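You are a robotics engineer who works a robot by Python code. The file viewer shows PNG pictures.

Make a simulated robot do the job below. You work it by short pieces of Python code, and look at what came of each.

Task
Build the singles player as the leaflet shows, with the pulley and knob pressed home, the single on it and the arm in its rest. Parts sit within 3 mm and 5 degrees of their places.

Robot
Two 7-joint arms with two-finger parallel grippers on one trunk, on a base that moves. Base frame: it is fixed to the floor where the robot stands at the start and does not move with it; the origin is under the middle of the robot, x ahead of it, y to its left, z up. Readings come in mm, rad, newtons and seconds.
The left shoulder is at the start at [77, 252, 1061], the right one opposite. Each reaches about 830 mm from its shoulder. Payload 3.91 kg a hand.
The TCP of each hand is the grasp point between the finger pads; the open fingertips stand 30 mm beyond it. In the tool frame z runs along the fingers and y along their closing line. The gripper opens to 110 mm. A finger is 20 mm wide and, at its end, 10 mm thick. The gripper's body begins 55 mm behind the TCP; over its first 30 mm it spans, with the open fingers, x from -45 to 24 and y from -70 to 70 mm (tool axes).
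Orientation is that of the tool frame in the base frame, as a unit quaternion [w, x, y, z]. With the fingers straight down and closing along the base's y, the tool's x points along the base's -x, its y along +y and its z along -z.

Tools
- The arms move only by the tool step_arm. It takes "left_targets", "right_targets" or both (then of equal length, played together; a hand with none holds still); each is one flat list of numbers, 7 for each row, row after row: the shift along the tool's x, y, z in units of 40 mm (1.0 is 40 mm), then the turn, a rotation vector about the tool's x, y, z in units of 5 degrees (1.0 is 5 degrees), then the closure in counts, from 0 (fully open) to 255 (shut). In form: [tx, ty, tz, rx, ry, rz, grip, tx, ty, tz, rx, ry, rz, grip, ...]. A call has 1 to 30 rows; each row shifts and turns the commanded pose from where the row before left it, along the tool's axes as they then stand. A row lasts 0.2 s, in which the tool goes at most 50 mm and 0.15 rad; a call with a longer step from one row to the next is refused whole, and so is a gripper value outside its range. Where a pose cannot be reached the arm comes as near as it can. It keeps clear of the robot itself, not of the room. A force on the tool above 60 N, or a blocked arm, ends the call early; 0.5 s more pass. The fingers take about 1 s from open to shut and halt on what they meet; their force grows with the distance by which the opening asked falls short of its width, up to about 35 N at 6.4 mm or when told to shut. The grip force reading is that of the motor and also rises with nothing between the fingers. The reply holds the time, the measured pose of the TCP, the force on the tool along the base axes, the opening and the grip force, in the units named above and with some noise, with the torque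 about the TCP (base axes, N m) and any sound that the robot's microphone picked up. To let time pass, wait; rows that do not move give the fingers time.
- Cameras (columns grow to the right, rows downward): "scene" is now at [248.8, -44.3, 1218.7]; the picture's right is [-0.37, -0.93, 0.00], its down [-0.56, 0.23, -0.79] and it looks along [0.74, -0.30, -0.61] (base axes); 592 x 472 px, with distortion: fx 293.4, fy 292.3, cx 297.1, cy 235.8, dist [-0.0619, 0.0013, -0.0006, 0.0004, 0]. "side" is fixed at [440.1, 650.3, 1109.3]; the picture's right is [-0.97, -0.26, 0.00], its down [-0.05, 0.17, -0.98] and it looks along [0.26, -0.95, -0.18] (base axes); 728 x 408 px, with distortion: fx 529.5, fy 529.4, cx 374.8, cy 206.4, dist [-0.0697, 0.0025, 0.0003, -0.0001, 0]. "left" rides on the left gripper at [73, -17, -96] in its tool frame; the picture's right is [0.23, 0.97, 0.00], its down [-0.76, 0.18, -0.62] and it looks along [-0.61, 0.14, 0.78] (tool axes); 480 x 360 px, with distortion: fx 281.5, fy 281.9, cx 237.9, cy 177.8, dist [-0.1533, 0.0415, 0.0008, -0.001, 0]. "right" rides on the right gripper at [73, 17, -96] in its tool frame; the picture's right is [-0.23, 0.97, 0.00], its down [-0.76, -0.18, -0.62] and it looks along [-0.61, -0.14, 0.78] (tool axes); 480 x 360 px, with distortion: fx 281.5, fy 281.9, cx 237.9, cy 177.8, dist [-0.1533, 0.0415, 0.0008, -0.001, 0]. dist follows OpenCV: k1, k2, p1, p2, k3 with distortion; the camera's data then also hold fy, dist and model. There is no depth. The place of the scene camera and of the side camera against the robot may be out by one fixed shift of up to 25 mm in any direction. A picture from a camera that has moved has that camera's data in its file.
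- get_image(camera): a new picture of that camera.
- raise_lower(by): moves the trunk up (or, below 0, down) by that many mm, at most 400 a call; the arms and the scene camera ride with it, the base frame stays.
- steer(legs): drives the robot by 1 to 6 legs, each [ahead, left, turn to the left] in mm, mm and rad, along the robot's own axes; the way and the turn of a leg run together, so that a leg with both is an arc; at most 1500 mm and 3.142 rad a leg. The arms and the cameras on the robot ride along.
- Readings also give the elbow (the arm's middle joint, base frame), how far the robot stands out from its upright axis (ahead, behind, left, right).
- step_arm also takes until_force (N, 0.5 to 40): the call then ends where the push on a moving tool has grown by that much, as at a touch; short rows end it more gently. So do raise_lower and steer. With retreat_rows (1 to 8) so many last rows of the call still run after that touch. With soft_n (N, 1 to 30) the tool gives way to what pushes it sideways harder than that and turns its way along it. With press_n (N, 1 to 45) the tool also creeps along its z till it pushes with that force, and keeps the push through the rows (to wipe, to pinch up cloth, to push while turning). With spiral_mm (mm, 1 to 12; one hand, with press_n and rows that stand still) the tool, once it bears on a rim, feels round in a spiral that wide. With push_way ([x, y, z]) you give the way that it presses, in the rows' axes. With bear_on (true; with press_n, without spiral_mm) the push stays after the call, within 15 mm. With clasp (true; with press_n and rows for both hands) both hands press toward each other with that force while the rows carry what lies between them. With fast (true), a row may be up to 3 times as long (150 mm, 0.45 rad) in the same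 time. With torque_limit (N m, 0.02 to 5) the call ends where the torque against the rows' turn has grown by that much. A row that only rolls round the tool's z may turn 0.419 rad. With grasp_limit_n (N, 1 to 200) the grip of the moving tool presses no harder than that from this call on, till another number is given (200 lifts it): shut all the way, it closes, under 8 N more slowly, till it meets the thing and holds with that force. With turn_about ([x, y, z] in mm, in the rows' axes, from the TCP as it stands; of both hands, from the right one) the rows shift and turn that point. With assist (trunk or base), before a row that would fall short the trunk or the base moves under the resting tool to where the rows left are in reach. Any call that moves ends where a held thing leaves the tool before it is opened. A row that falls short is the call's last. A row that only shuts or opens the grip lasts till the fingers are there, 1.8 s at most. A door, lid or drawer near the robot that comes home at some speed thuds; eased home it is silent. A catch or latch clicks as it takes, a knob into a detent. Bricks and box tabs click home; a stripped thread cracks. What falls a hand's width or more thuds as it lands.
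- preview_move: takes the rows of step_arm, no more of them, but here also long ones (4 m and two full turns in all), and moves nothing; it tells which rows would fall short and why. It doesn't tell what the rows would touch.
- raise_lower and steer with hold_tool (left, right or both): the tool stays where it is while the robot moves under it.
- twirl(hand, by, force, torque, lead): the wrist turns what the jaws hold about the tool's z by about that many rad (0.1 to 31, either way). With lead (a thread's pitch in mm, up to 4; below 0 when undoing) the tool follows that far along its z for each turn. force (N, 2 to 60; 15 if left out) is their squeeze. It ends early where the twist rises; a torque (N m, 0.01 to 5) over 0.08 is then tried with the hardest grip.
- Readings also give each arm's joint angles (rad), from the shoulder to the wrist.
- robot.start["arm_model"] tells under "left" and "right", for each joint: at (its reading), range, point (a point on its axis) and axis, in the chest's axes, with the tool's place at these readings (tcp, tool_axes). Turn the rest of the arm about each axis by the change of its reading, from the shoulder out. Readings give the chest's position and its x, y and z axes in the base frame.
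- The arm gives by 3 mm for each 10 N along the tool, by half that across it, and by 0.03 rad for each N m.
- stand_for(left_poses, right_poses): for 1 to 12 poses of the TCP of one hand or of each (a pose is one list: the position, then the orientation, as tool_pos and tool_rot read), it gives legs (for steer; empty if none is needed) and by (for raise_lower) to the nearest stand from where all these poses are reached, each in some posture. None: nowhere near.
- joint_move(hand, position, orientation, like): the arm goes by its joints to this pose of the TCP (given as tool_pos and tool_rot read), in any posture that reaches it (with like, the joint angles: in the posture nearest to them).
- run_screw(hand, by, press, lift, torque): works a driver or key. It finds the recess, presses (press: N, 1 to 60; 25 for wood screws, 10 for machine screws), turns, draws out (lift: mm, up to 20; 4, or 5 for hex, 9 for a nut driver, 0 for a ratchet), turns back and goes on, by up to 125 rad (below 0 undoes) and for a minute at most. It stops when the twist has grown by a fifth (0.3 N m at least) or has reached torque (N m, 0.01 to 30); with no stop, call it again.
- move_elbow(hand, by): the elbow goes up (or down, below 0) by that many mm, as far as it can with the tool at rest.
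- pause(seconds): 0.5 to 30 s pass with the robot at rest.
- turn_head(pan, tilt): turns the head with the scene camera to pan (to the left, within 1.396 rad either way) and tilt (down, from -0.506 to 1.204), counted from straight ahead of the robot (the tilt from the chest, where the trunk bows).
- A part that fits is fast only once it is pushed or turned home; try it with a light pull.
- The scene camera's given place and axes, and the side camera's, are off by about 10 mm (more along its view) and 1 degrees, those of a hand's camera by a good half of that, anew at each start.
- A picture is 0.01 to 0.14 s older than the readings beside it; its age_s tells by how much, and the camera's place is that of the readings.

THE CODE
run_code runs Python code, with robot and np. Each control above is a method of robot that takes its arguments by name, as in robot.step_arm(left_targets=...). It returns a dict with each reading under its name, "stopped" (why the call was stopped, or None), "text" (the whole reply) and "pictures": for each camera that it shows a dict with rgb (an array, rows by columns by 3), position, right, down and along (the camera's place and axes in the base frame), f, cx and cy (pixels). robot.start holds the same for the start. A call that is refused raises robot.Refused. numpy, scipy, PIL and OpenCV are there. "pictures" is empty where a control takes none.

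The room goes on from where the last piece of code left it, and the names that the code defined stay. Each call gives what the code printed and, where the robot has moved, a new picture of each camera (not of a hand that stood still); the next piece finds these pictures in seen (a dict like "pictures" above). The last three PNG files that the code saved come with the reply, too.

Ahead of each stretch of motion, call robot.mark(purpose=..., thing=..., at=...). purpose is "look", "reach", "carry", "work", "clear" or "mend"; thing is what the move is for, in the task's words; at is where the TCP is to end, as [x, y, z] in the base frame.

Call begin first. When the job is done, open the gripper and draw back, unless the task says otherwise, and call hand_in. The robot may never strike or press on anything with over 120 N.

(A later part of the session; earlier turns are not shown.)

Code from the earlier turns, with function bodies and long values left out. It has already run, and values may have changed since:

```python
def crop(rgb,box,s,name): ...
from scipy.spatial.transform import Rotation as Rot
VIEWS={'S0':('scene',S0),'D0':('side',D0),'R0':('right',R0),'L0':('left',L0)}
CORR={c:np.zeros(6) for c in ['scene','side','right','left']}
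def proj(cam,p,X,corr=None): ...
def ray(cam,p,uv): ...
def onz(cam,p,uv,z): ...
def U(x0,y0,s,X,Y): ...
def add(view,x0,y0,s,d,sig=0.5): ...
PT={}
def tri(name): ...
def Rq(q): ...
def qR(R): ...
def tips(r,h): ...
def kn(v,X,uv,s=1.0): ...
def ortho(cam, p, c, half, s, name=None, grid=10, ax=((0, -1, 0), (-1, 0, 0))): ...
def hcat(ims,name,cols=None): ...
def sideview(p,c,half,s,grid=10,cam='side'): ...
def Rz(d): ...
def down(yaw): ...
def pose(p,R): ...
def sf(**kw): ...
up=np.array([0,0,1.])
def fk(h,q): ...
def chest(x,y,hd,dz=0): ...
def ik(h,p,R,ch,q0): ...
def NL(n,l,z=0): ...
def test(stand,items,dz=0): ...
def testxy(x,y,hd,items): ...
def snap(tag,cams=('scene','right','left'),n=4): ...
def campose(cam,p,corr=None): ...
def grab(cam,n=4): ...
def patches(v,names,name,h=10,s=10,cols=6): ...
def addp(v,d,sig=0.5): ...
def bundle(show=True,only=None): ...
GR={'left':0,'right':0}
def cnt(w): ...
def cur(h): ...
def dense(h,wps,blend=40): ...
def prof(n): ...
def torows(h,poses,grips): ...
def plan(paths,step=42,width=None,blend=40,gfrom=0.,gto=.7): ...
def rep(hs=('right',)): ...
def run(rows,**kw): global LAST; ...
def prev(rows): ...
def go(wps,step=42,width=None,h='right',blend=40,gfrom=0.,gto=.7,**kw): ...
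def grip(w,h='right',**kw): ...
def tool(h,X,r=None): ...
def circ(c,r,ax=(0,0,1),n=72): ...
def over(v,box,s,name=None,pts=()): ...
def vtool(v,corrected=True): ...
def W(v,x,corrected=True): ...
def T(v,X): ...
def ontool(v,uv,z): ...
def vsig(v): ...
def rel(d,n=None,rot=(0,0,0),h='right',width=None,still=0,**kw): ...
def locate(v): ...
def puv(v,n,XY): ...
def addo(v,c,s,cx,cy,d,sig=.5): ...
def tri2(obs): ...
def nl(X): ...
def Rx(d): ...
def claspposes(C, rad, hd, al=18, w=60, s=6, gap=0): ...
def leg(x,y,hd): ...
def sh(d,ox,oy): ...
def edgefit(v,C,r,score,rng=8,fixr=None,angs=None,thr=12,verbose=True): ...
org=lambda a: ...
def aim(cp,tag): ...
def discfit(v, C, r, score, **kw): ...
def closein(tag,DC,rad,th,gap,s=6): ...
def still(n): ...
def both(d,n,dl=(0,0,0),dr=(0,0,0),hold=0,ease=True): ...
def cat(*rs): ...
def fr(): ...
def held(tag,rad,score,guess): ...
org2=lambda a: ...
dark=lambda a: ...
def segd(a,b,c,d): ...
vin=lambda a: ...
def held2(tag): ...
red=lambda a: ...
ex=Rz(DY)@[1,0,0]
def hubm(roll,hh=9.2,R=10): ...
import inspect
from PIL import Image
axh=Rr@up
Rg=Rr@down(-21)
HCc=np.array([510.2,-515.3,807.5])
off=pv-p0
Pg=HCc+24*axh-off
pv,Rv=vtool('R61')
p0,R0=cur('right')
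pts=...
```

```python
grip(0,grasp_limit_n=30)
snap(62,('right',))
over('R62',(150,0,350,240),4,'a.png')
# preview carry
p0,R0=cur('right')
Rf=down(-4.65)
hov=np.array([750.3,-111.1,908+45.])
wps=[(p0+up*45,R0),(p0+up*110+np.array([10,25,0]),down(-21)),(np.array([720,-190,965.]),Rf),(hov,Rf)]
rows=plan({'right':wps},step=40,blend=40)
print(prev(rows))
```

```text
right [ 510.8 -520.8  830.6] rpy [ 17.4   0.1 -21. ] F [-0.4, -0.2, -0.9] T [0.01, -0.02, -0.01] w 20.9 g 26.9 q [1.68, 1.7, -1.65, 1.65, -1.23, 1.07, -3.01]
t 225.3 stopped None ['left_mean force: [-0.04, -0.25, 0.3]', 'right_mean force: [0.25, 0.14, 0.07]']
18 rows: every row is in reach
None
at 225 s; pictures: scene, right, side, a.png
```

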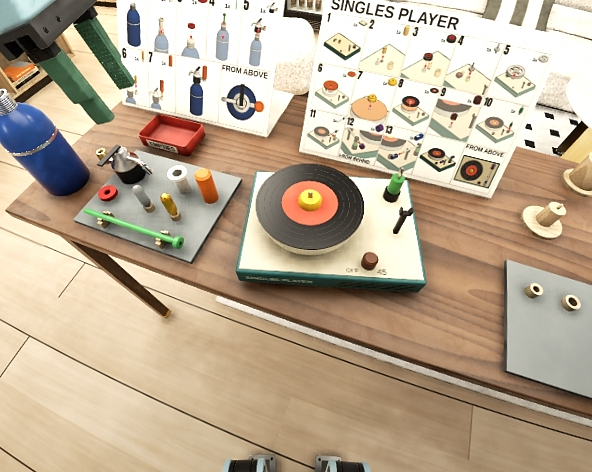

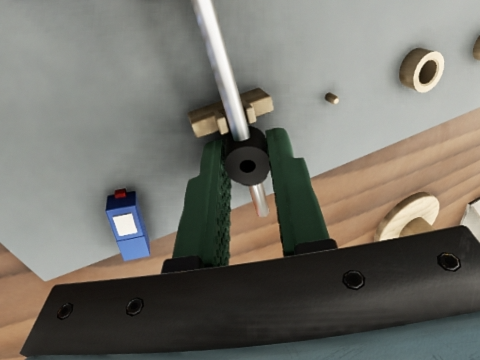

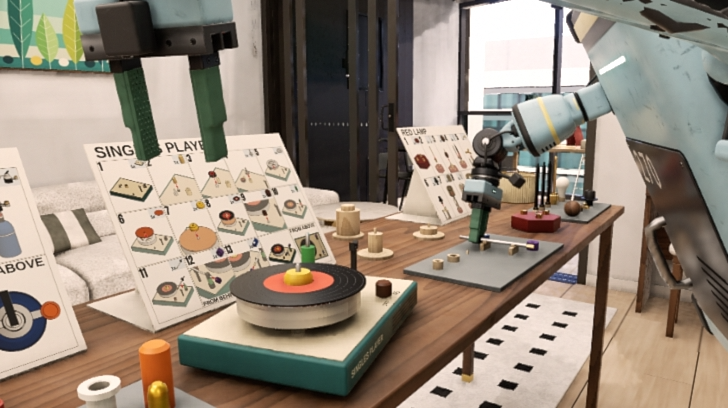

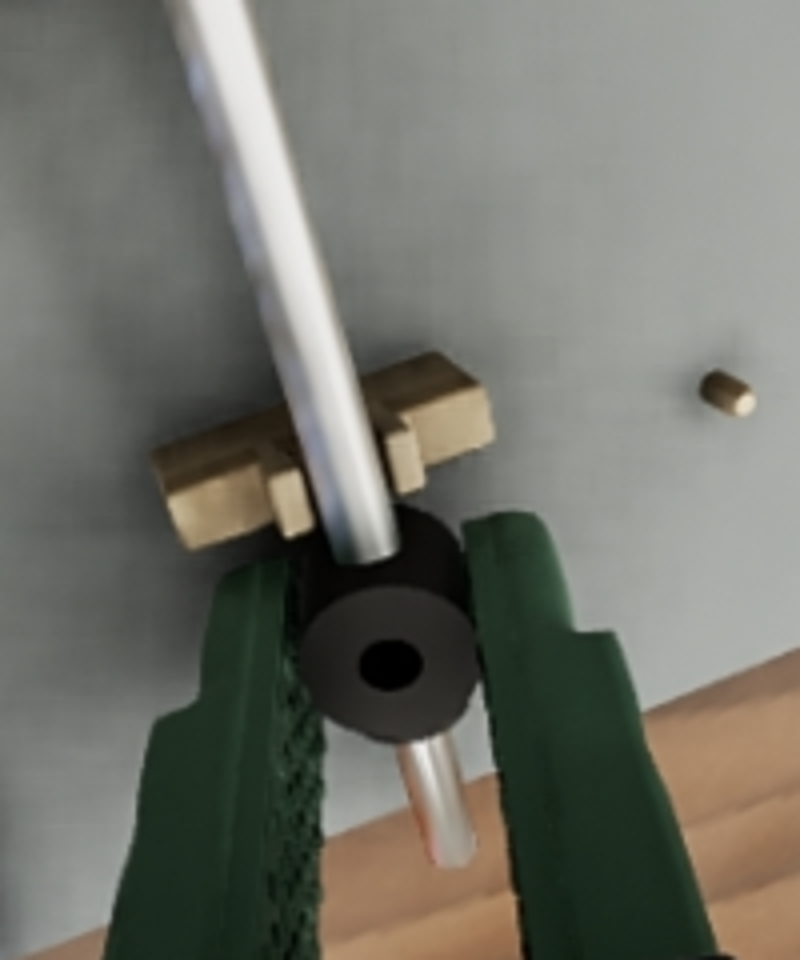

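```python
hov=np.array([750.8,-111.1,942.])+1.1*ex
robot.mark(purpose='carry',thing='tone arm',at=[751.5,-111.1,907.5])
wps=[(p0+up*45,R0),(p0+up*110+np.array([15,35,0]),down(-21)),(np.array([725,-175,968.]),Rf),(hov+up*14,Rf),(hov,Rf)]
rows=plan({'right':wps},step=38,blend=35)
prev(rows)
r=run(rows)
robot.pause(seconds=0.5)
snap(63,('right','side','scene'))
over('R63',(130,0,370,240),4,'a.png')
patches('R63',['dFR','dBR','restb','ktip','sock','dFL','sp'],'b.png',14,8,4)
```

```text
18 rows: every row is in reach
right [ 754.8 -112.8  941.9] rpy [-0.2 -0.1 -5. ] F [0.8, -0.5, -0.8] T [-0.02, -0.01, 0.0] w 20.9 g 27.4 q [1.92, 0.51, -1.41, 1.44, -1.69, 1.66, -2.16]
t 229.3 stopped None []
at 230 s; pictures: scene, right, side, a.png, b.png
```

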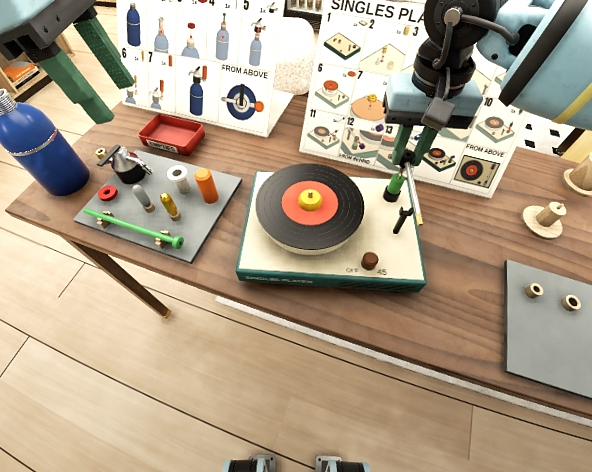

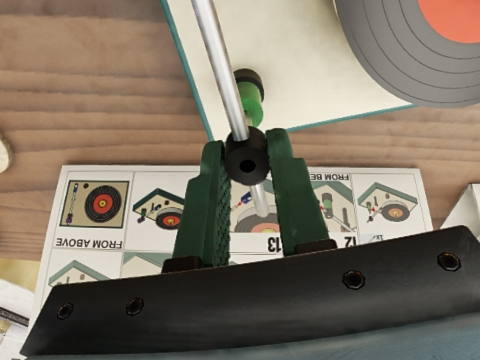

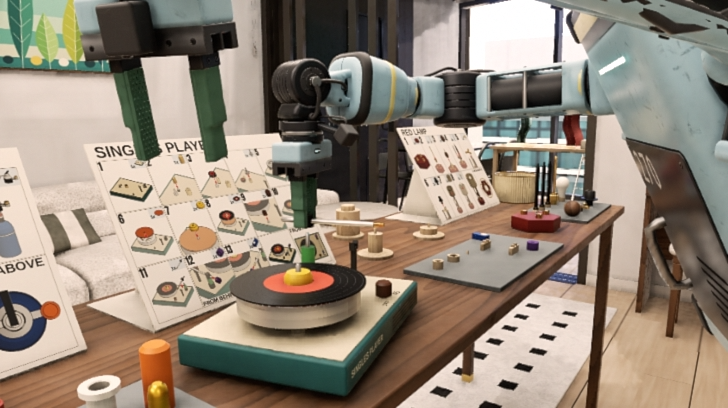

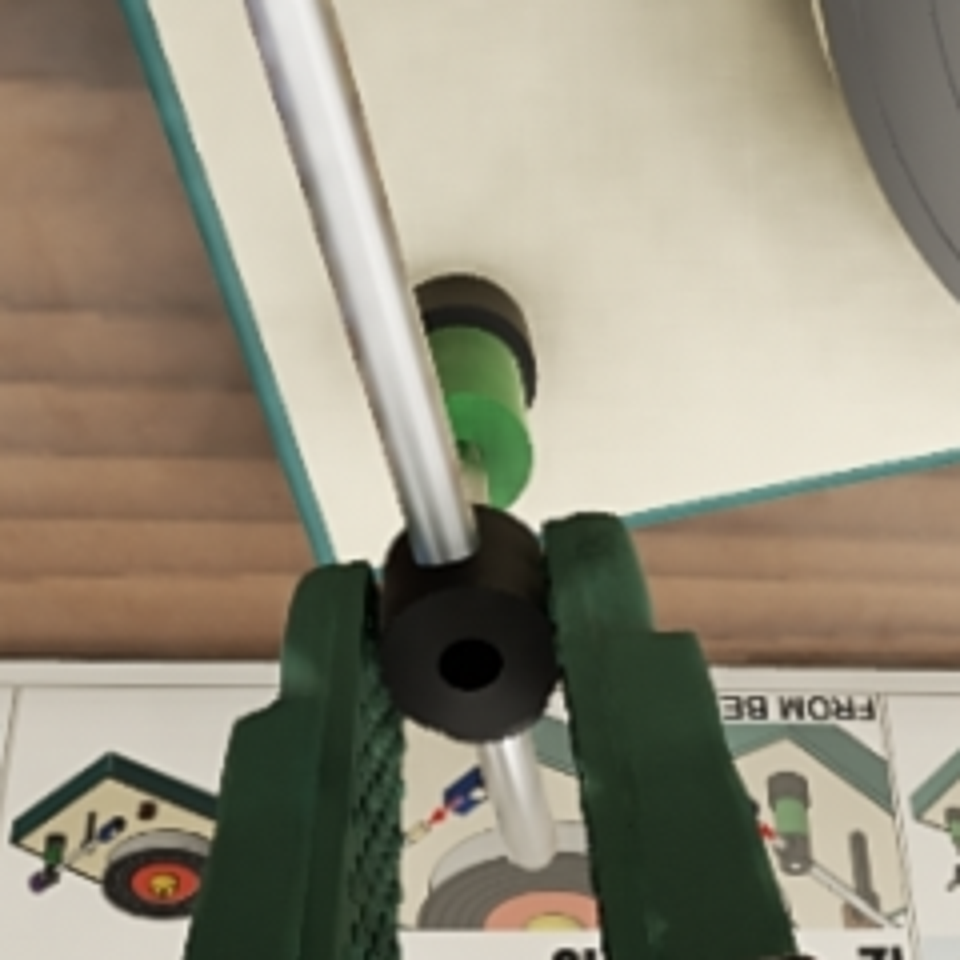

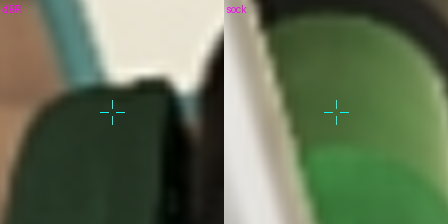

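```python
sock=PT['sock']
print(CORR.get('R63'))
ptop=np.array([sock[0],sock[1],875.3])
pts=list(circ(ptop,10,n=36))+list(circ(ptop,3,n=12))+list(circ(sock,10,n=36))+list(circ(sock,13,n=36))+list(circ(np.array([sock[0],sock[1],825.3]),13,n=36))
hT=np.array([1.1,0,23.0])
for s_ in (-9,9):
    pts+=[W('R63',x) for x in circ(hT+np.array([0,0,s_]),11,n=36)]
for x_ in range(-44,128,4):
    pts+=[W('R63',hT+np.array([x_,0,0]))]
over('R63',(205,55,295,195),8,'a.png',pts)
im=sideview(VIEWS['D63'][1],np.array([700,-107,890.]),(110,50),6,10)
im.save('b.png') if hasattr(im,'save') else Image.fromarray(im).save('b.png')
VIEWS['S63'][1]['_v']=VIEWS['S46'][1]['_v']
over('S63',(375,140,445,240),10,'c.png',[W('R63',hT+np.array([x_,0,0])) for x_ in range(-44,129,4)]+[np.array([sock[0],sock[1],z]) for z in (875.3,885,897.5)]+[np.array([673.9,-105.4,z]) for z in (825,840,860,880,890)])
print(vtool('R63')[0],cur('right')[0])
```

```text
None
[ 754.3 -112.6  941.5] [ 754.8 -112.8  941.9]
at 230 s; pictures: a.png, b.png, c.png
```

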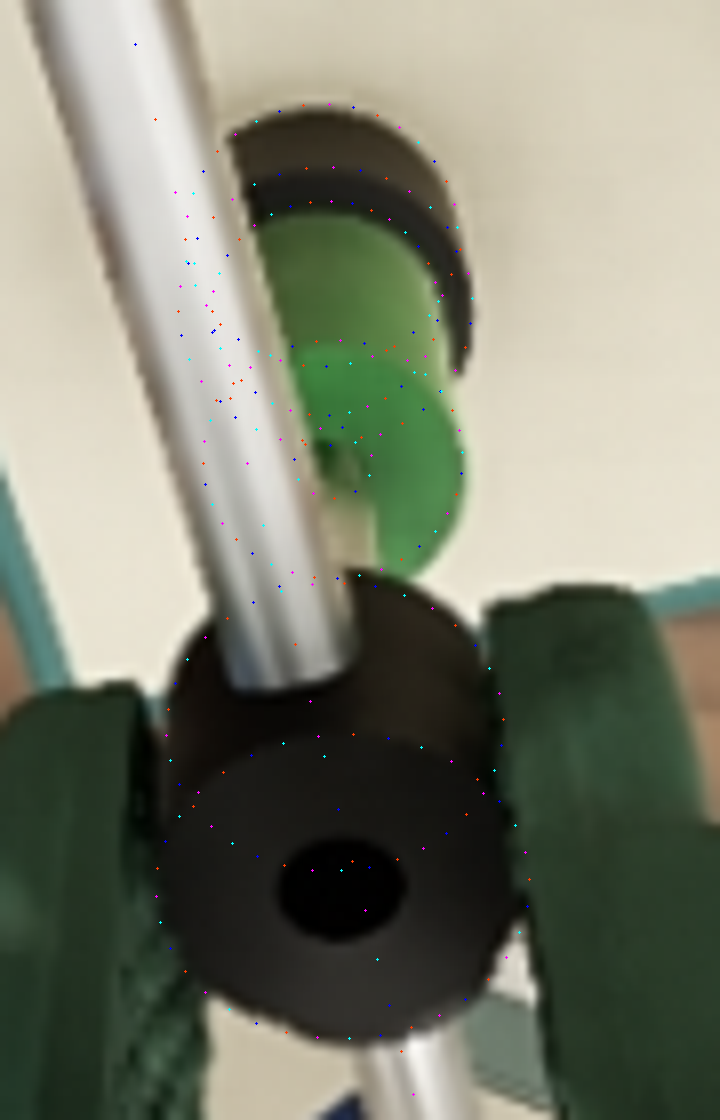

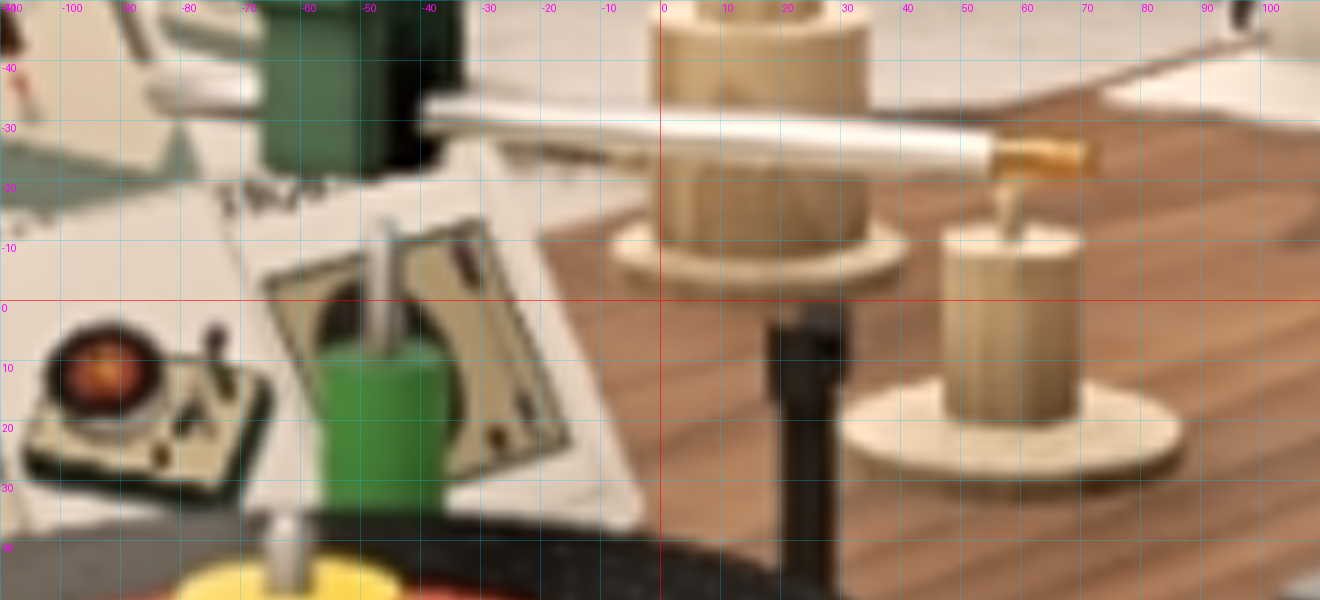

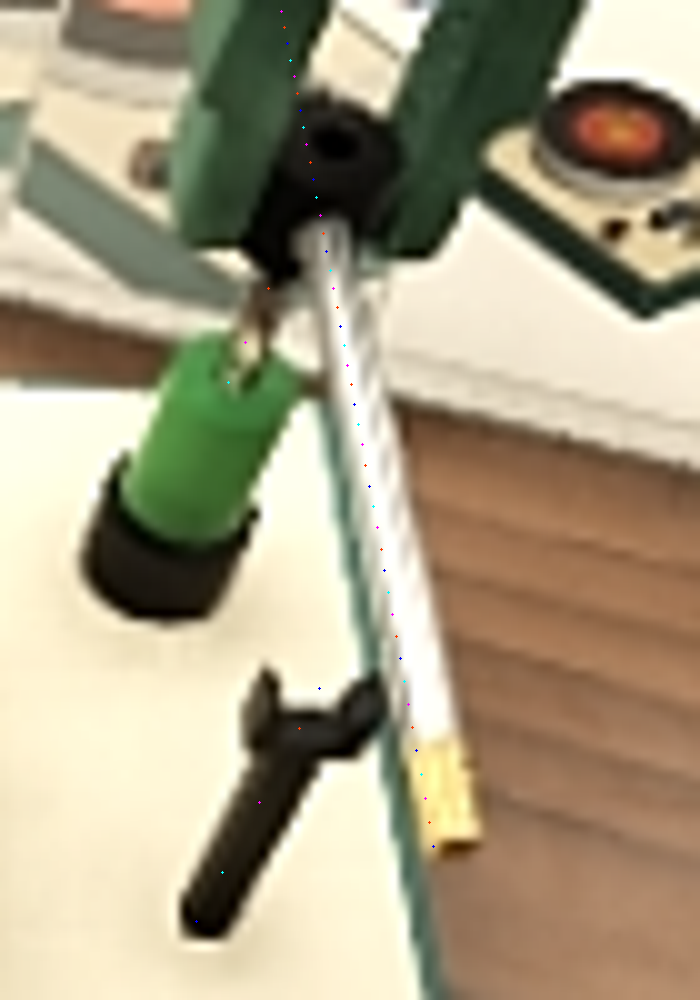

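```python
import cv2
im=VIEWS['R63'][1]['rgb'].astype(float)
from scipy.ndimage import map_coordinates
from scipy.optimize import least_squares
def edge_pts(v,C,r,ax,angs,score,rng=3.0):
    cam,pic=VIEWS[v]; S=score(pic['rgb'].astype(float)); out=[]
    ax=np.array(ax,float); e1=np.cross(ax,[0,1,0.]); e1/=np.linalg.norm(e1); e2=np.cross(ax,e1)
    for t in np.radians(angs):
        d_=np.cos(t)*e1+np.sin(t)*e2
        rs=np.linspace(r-rng,r+rng,61)
        uv=np.array([proj(cam,pic,C+d_*q) for q in rs]).reshape(-1,2)
        s=map_coordinates(S,[uv[:,1],uv[:,0]],order=3)
        g_=np.abs(np.gradient(s)); k=np.argmax(g_); w=np.clip(g_-0.6*g_[k],0,None)*(np.abs(np.arange(61)-k)<10)
        out.append((np.degrees(t),(rs*w).sum()/w.sum(),g_[k],d_))
    return out
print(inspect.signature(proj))
o=edge_pts('R63',ptop,10,up,range(0,360,15),lambda I:I[...,0],2.0)
for t,q,g_,d_ in o: print(int(round(t)),round(q,2),round(g_,1),np.round(d_,2))
print(ontool('R63',U(205,55,8,341,890),14.0),ontool('R63',U(205,55,8,341,890),13.0))
im=sideview(VIEWS['D63'][1],np.array([750.3,-111.1,900.]),(40,40),12,5)
im.save('b.png') if hasattr(im,'save') else Image.fromarray(im).save('b.png')
```

```text
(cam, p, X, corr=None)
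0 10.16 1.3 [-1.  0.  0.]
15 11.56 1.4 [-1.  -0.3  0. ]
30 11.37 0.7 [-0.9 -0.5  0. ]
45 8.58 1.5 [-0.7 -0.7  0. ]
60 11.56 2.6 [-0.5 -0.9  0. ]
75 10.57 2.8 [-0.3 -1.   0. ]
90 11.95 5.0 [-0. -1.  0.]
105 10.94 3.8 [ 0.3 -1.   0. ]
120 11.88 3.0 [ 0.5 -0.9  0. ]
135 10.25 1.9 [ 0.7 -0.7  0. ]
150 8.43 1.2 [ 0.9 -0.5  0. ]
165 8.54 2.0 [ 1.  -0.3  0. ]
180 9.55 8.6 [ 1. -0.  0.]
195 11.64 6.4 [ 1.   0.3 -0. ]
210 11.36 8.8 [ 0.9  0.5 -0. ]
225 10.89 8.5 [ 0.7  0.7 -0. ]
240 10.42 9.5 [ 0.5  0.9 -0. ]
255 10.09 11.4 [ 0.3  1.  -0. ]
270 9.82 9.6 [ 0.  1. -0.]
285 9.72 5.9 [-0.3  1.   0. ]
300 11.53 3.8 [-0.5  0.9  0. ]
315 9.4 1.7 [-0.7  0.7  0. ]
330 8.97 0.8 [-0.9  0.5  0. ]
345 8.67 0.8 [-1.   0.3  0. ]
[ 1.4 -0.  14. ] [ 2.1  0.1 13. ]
at 230 s; pictures: b.png
```

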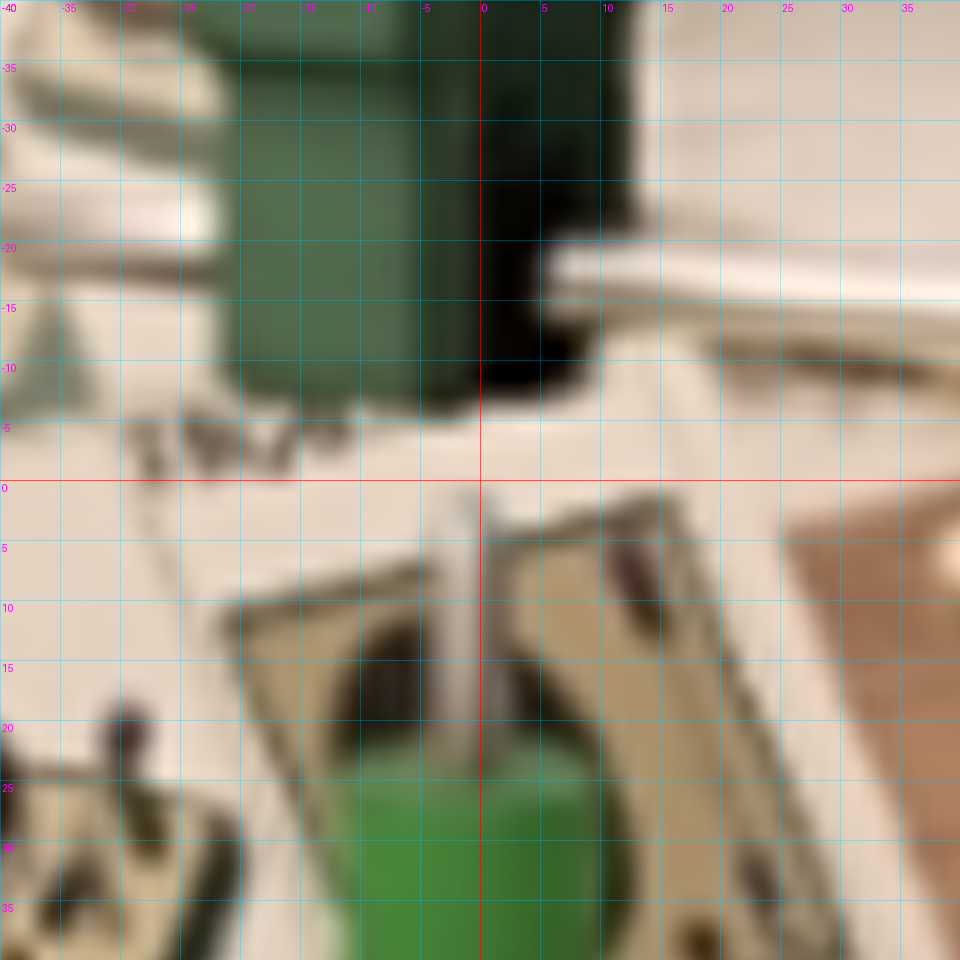

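```python
p0,R0=cur('right')
dw=np.array([-1.7,1.4,-7.0])
rel(R0.T@dw,n=3,still=2)
snap(64,('right','side','scene'))
o=edge_pts('R64',ptop,10,up,[210,225,240,255,270,285,330,345,360],lambda I:I[...,0],2.5)
for t,q,g_,d_ in o: print(int(round(t)),round(q,2),round(g_,1))
hT=np.array([1.6,0,23.0])
print(W('R64',hT+[0,0,9]))
im=sideview(VIEWS['D64'][1],np.array([750.3,-111.1,900.]),(40,40),12,5)
im.save('b.png') if hasattr(im,'save') else Image.fromarray(im).save('b.png')
pt2=ptop+[1.25,-0.05,0]
over('R64',(205,55,295,195),8,'a.png',list(circ(pt2,10,n=36))+list(circ(pt2,3,n=12))+list(circ(pt2+[0,0,10],3,n=12)))
VIEWS['S64'][1]['_v']=VIEWS['S46'][1]['_v']
over('S64',(375,140,445,240),10,'c.png',[W('R64',hT+np.array([x_,0,0])) for x_ in range(-44,129,4)]+[np.array([sock[0],sock[1],z]) for z in (875.3,885,897.5)]+[np.array([673.9,-105.4,z]) for z in (825,840,860,880,890,900,911)])
```

```text
right [ 751.9 -111.9  933.6] rpy [-0.2 -0.  -5. ] F [-0.6, -0.2, -0.7] T [-0.02, 0.05, -0.01] w 20.9 g 27.3 q [1.91, 0.51, -1.42, 1.45, -1.69, 1.65, -2.15]
t 230.9 stopped None ['left_mean force: [0.09, 0.38, 0.19]', 'right_mean force: [-0.1, 0.05, -0.23]']
210 8.85 0.2
225 11.48 11.2
240 11.17 12.6
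255 10.76 14.1
270 10.48 11.2
285 10.21 6.9
330 9.59 1.9
345 7.56 1.8
360 10.56 0.4
[ 750.4 -110.8  902.2]
at 231 s; pictures: scene, right, side, b.png, a.png, c.png
```

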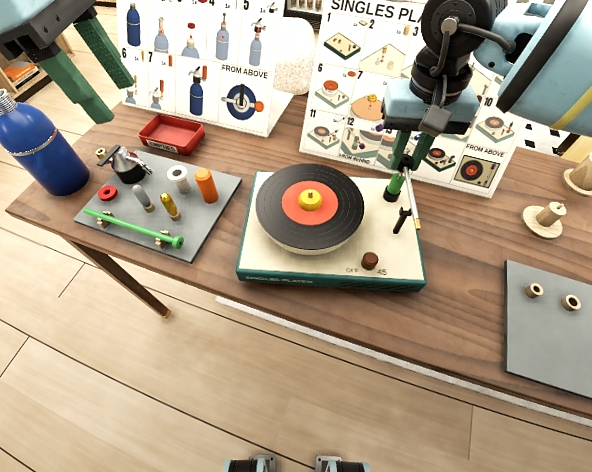

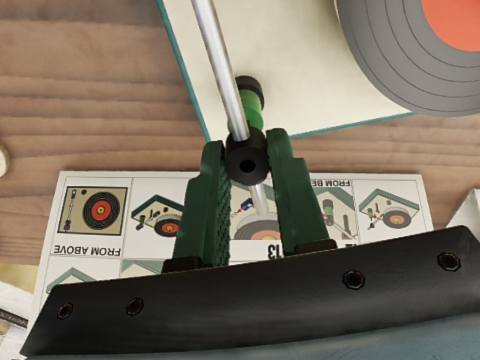

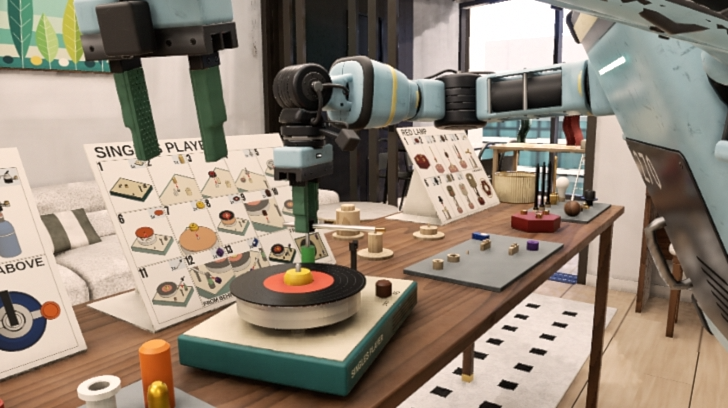

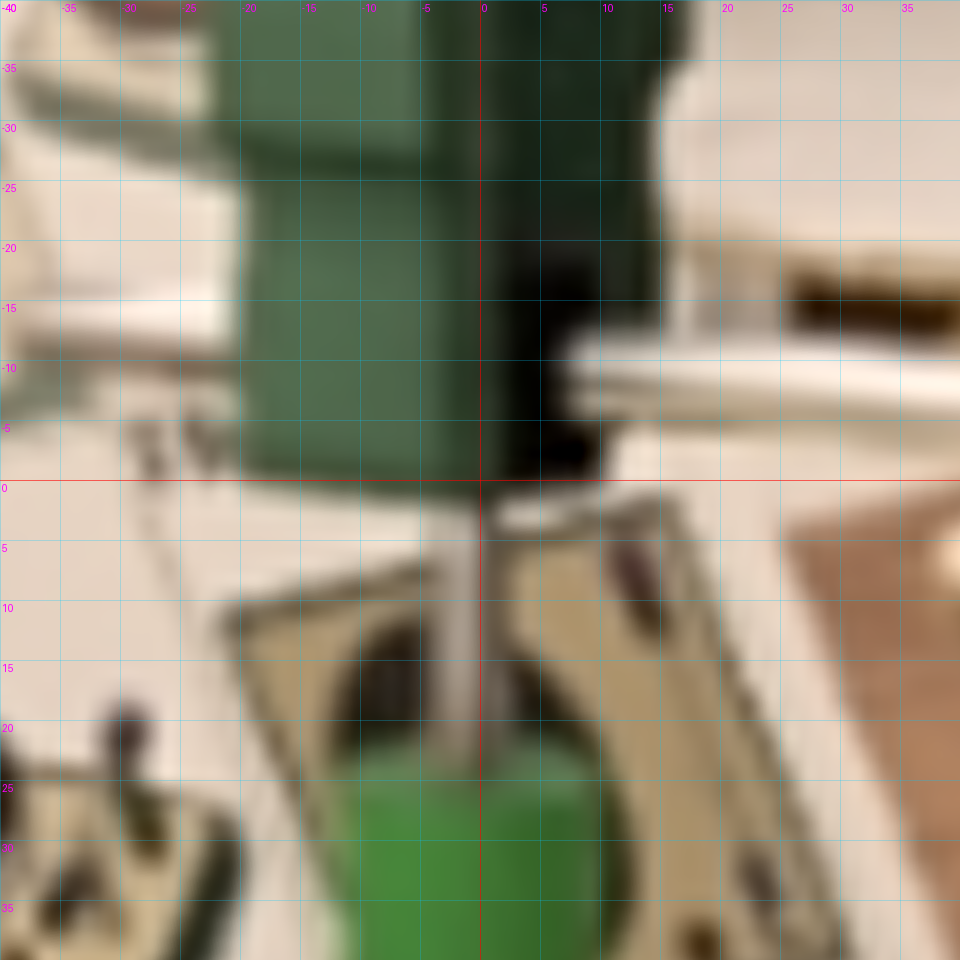

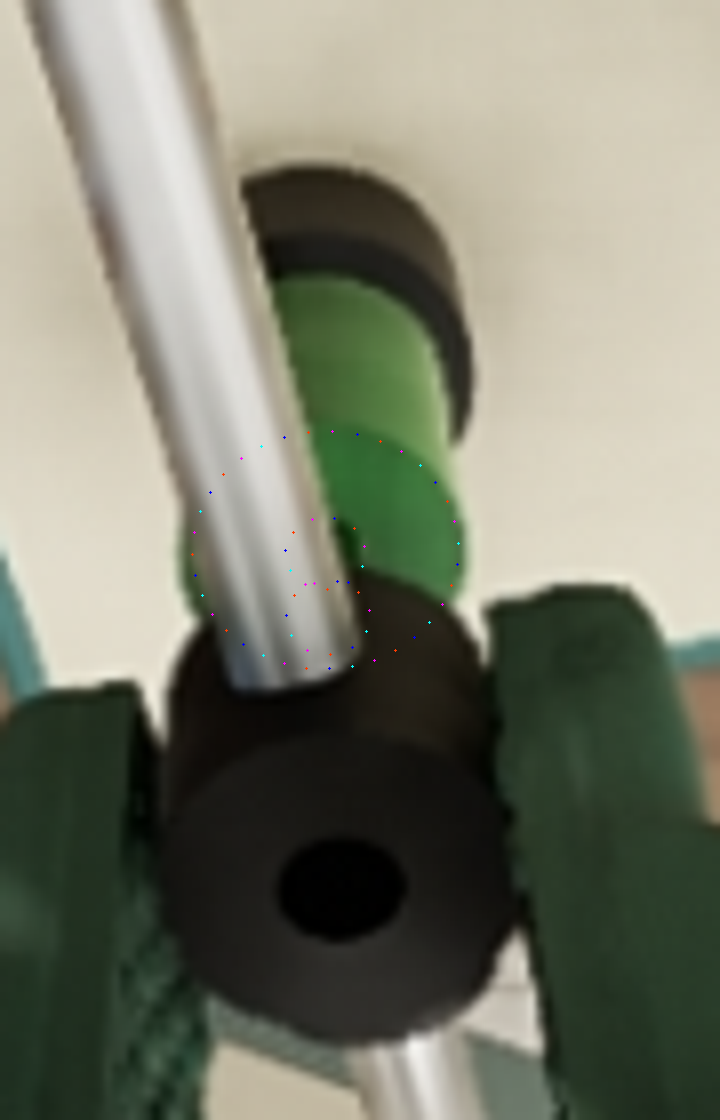

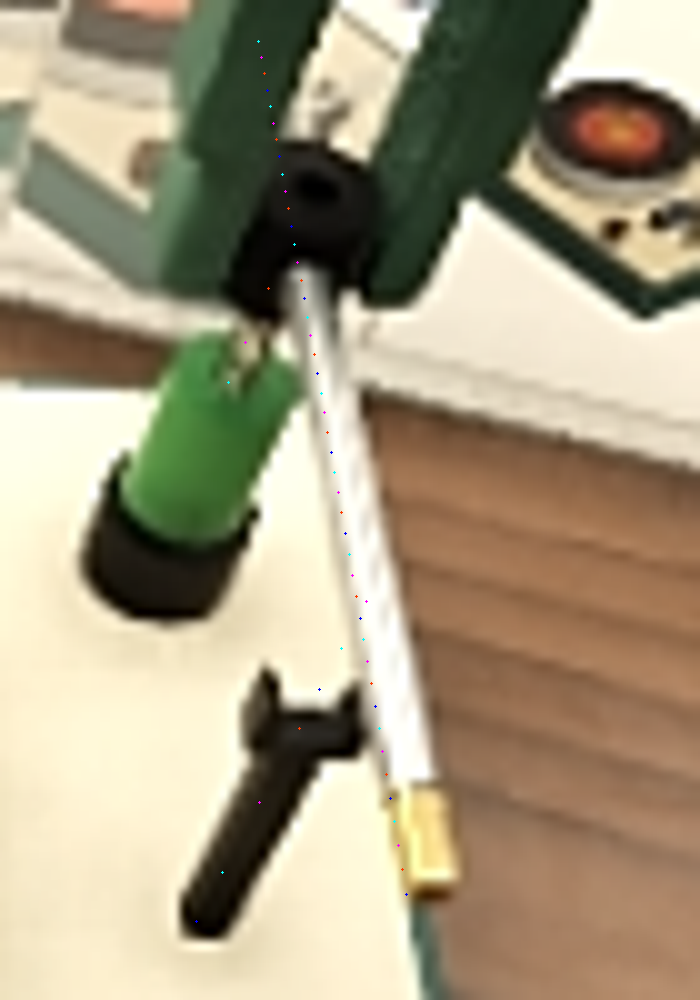

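```python
p0,R0=cur('right')
d0=R0.T@np.array([0.8,-0.5,-1.0])
gc=255
rows=[[*(d0/40),0,0,1.0/5,gc],[0,0,0,0,0,0,gc]]
dz=(R0@Rot.from_rotvec([0,0,np.radians(1.0)]).as_matrix()).T@np.array([0,0,-1.0])
for s_ in [1.5,1.5,2,2,3,3,3,3,3,2,2,1.5,1.5]:
    rows.append([*(dz*s_/40),0,0,0,gc])
print(GR)
r=run({'right':rows} if True else None,until_force=5)
snap(65,('right','side','scene'))
im=sideview(VIEWS['D65'][1],np.array([700,-107,880.]),(110,50),6,10)
im.save('b.png') if hasattr(im,'save') else Image.fromarray(im).save('b.png')
over('R65',(205,55,295,195),8,'a.png')
VIEWS['S65'][1]['_v']=VIEWS['S46'][1]['_v']
over('S65',(370,150,440,250),10,'c.png')
```

```text
{'left': 125.1818181818182, 'right': 255.0}
Traceback (most recent call last):
  File "code93", line 9, in <module>
    r=run({'right':rows} if True else None,until_force=5)
  File "code12", line 95, in run
    LAST=robot.step_arm(**part,**kw)
Refused: give rows for one hand, or as many for the one as for the other
at 231 s; pictures: none, as the robot has not moved
```

```python
tst=plan({'right':[(p0+up*5,R0)]})
print(type(tst),{k:(type(v),np.shape(v)) for k,v in tst.items()})
LAST=robot.step_arm(right_targets=[float(x) for row in rows for x in row],until_force=5)
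rep()
snap(65,('right','side','scene'))
im=sideview(VIEWS['D65'][1],np.array([700,-107,880.]),(110,50),6,10)
im.save('b.png') if hasattr(im,'save') else Image.fromarray(im).save('b.png')
over('R65',(205,55,295,195),8,'a.png')
VIEWS['S65'][1]['_v']=VIEWS['S46'][1]['_v']
over('S65',(370,150,440,250),10,'c.png')
```

```text
<class 'dict'> {'right_targets': (<class 'list'>, (7,))}
right [ 753.6 -111.7  909.9] rpy [-0.2 -0.1 -6. ] F [-0.7, -1.3, 0.3] T [-0.02, -0.04, -0.02] w 20.9 g 27.0 q [1.87, 0.51, -1.44, 1.44, -1.72, 1.61, -2.15]
t 234.5 stopped stopped in row 15 (right hand): the force on the tool changed by as much as was asked; the commanded pose now lies on the row's line, as far along as the tool got ["stopped in row 15 (right hand): the force on the tool changed by as much as was asked; the commanded pose now lies on the row's line, as far along as the tool got"]
at 234 s; pictures: scene, right, side, b.png, a.png, c.png
```

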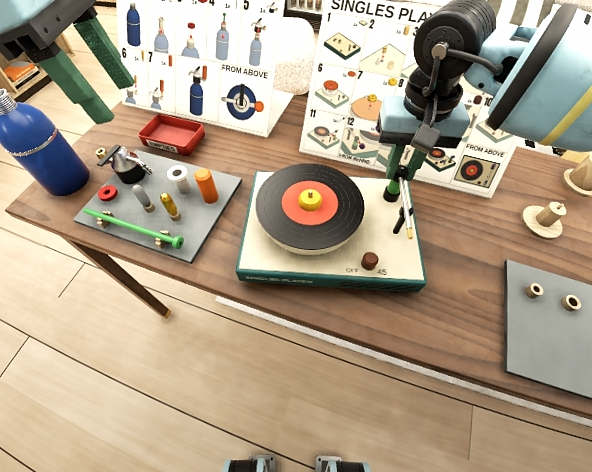

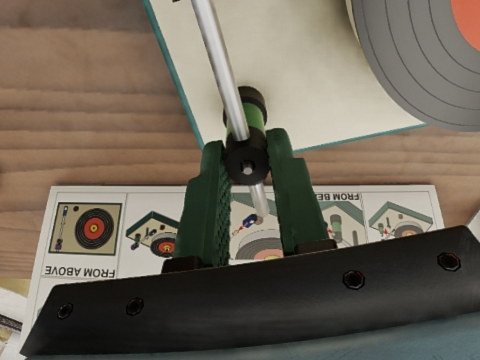

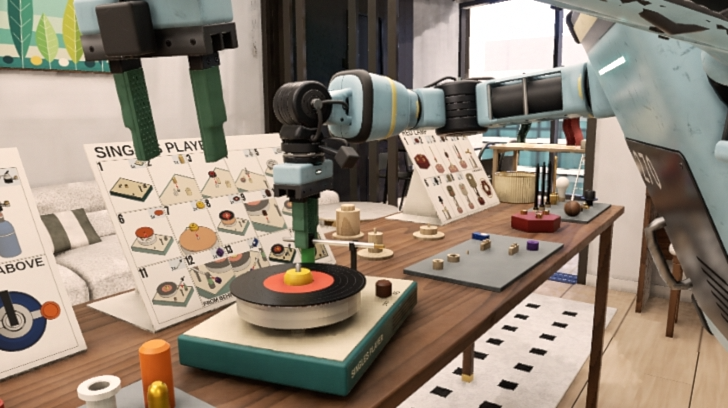

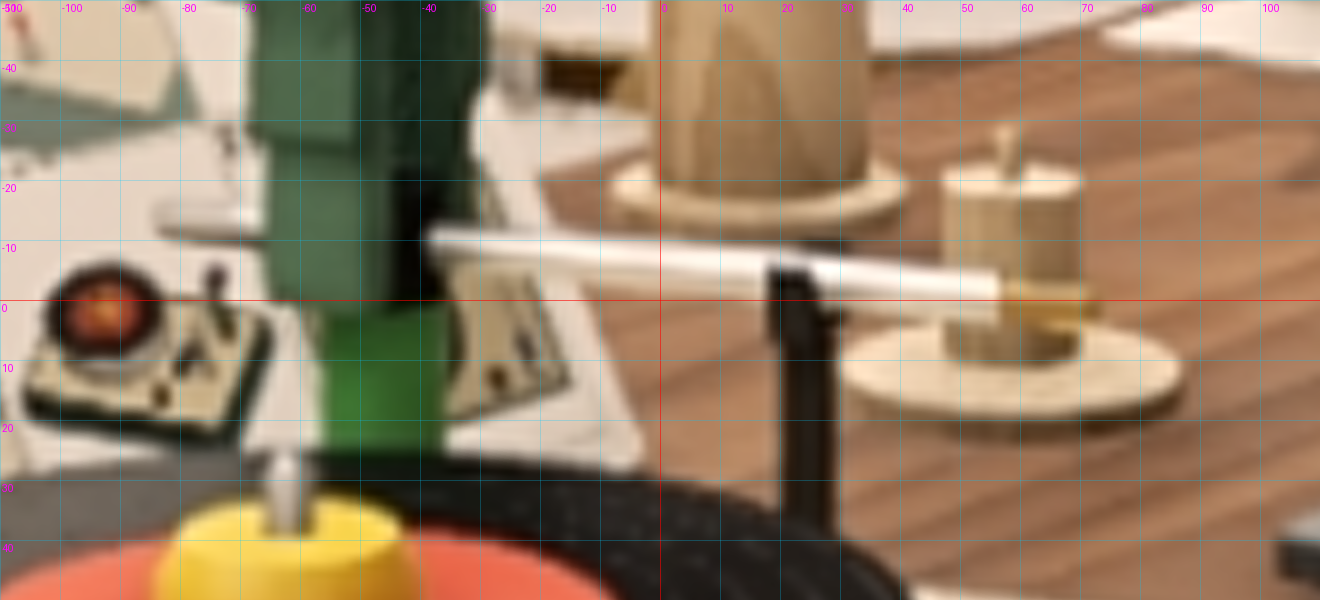

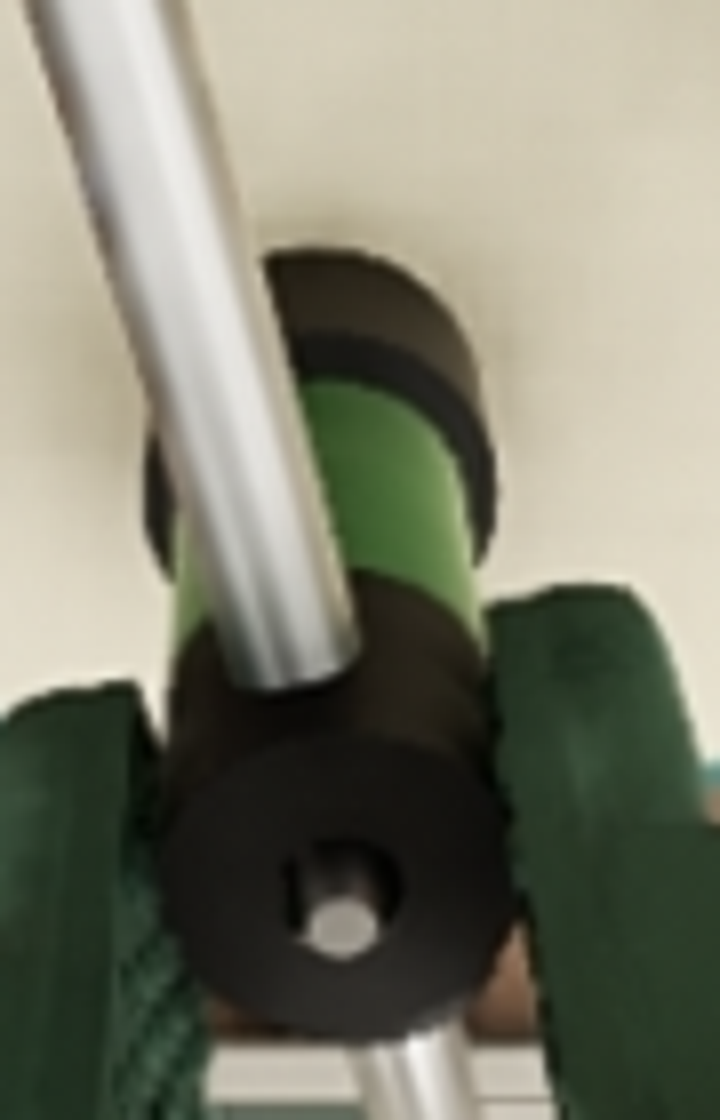

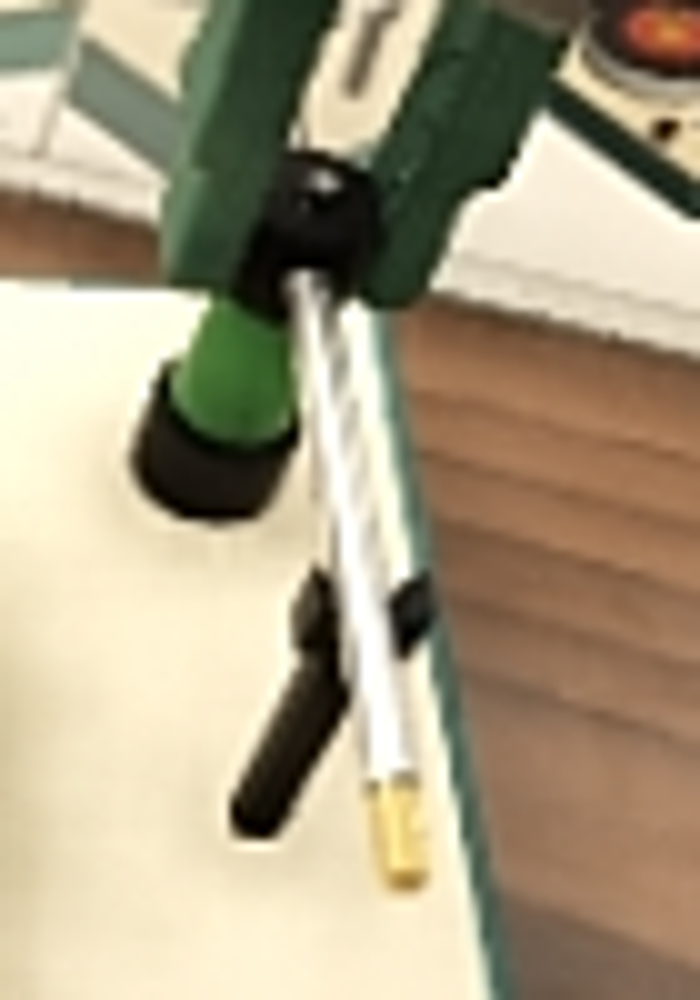

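```python
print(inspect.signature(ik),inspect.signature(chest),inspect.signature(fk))
print([ (j['range']) for j in robot.start['arm_model']['right']['joints']] if 'joints' in robot.start['arm_model']['right'] else robot.start['arm_model']['right'].keys())
print([k for k in LAST.keys()])
vs=[]
for v,(cam,pic) in VIEWS.items():
    try:
        uv=np.ravel(proj(cam,pic,PT['pur']))
        H_,W_=pic['rgb'].shape[:2]
        if cam=='right' and 0<uv[0]<W_ and 0<uv[1]<240 and np.linalg.norm(np.array(pic['position'])-PT['pur'])<400: vs.append((v,np.round(uv)))
    except Exception as e: pass
print(vs)
over('D65',(400,215,580,295),7,'b.png')
hcat([Image.fromarray(VIEWS[v][1]['rgb']).resize((720,540),Image.LANCZOS) for v,_ in vs[-4:]],'a.png',2)
```

```text
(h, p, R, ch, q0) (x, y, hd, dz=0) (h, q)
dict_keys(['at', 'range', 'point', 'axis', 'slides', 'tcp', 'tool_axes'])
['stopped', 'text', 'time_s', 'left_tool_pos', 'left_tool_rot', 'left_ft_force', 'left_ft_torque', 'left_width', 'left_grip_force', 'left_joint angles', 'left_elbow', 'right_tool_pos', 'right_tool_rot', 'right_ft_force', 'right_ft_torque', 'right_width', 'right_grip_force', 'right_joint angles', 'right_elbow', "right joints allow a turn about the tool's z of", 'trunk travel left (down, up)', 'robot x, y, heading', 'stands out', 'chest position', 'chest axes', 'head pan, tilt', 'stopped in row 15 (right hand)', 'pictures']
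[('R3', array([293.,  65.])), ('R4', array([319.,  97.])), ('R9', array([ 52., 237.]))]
at 234 s; pictures: b.png, a.png
```

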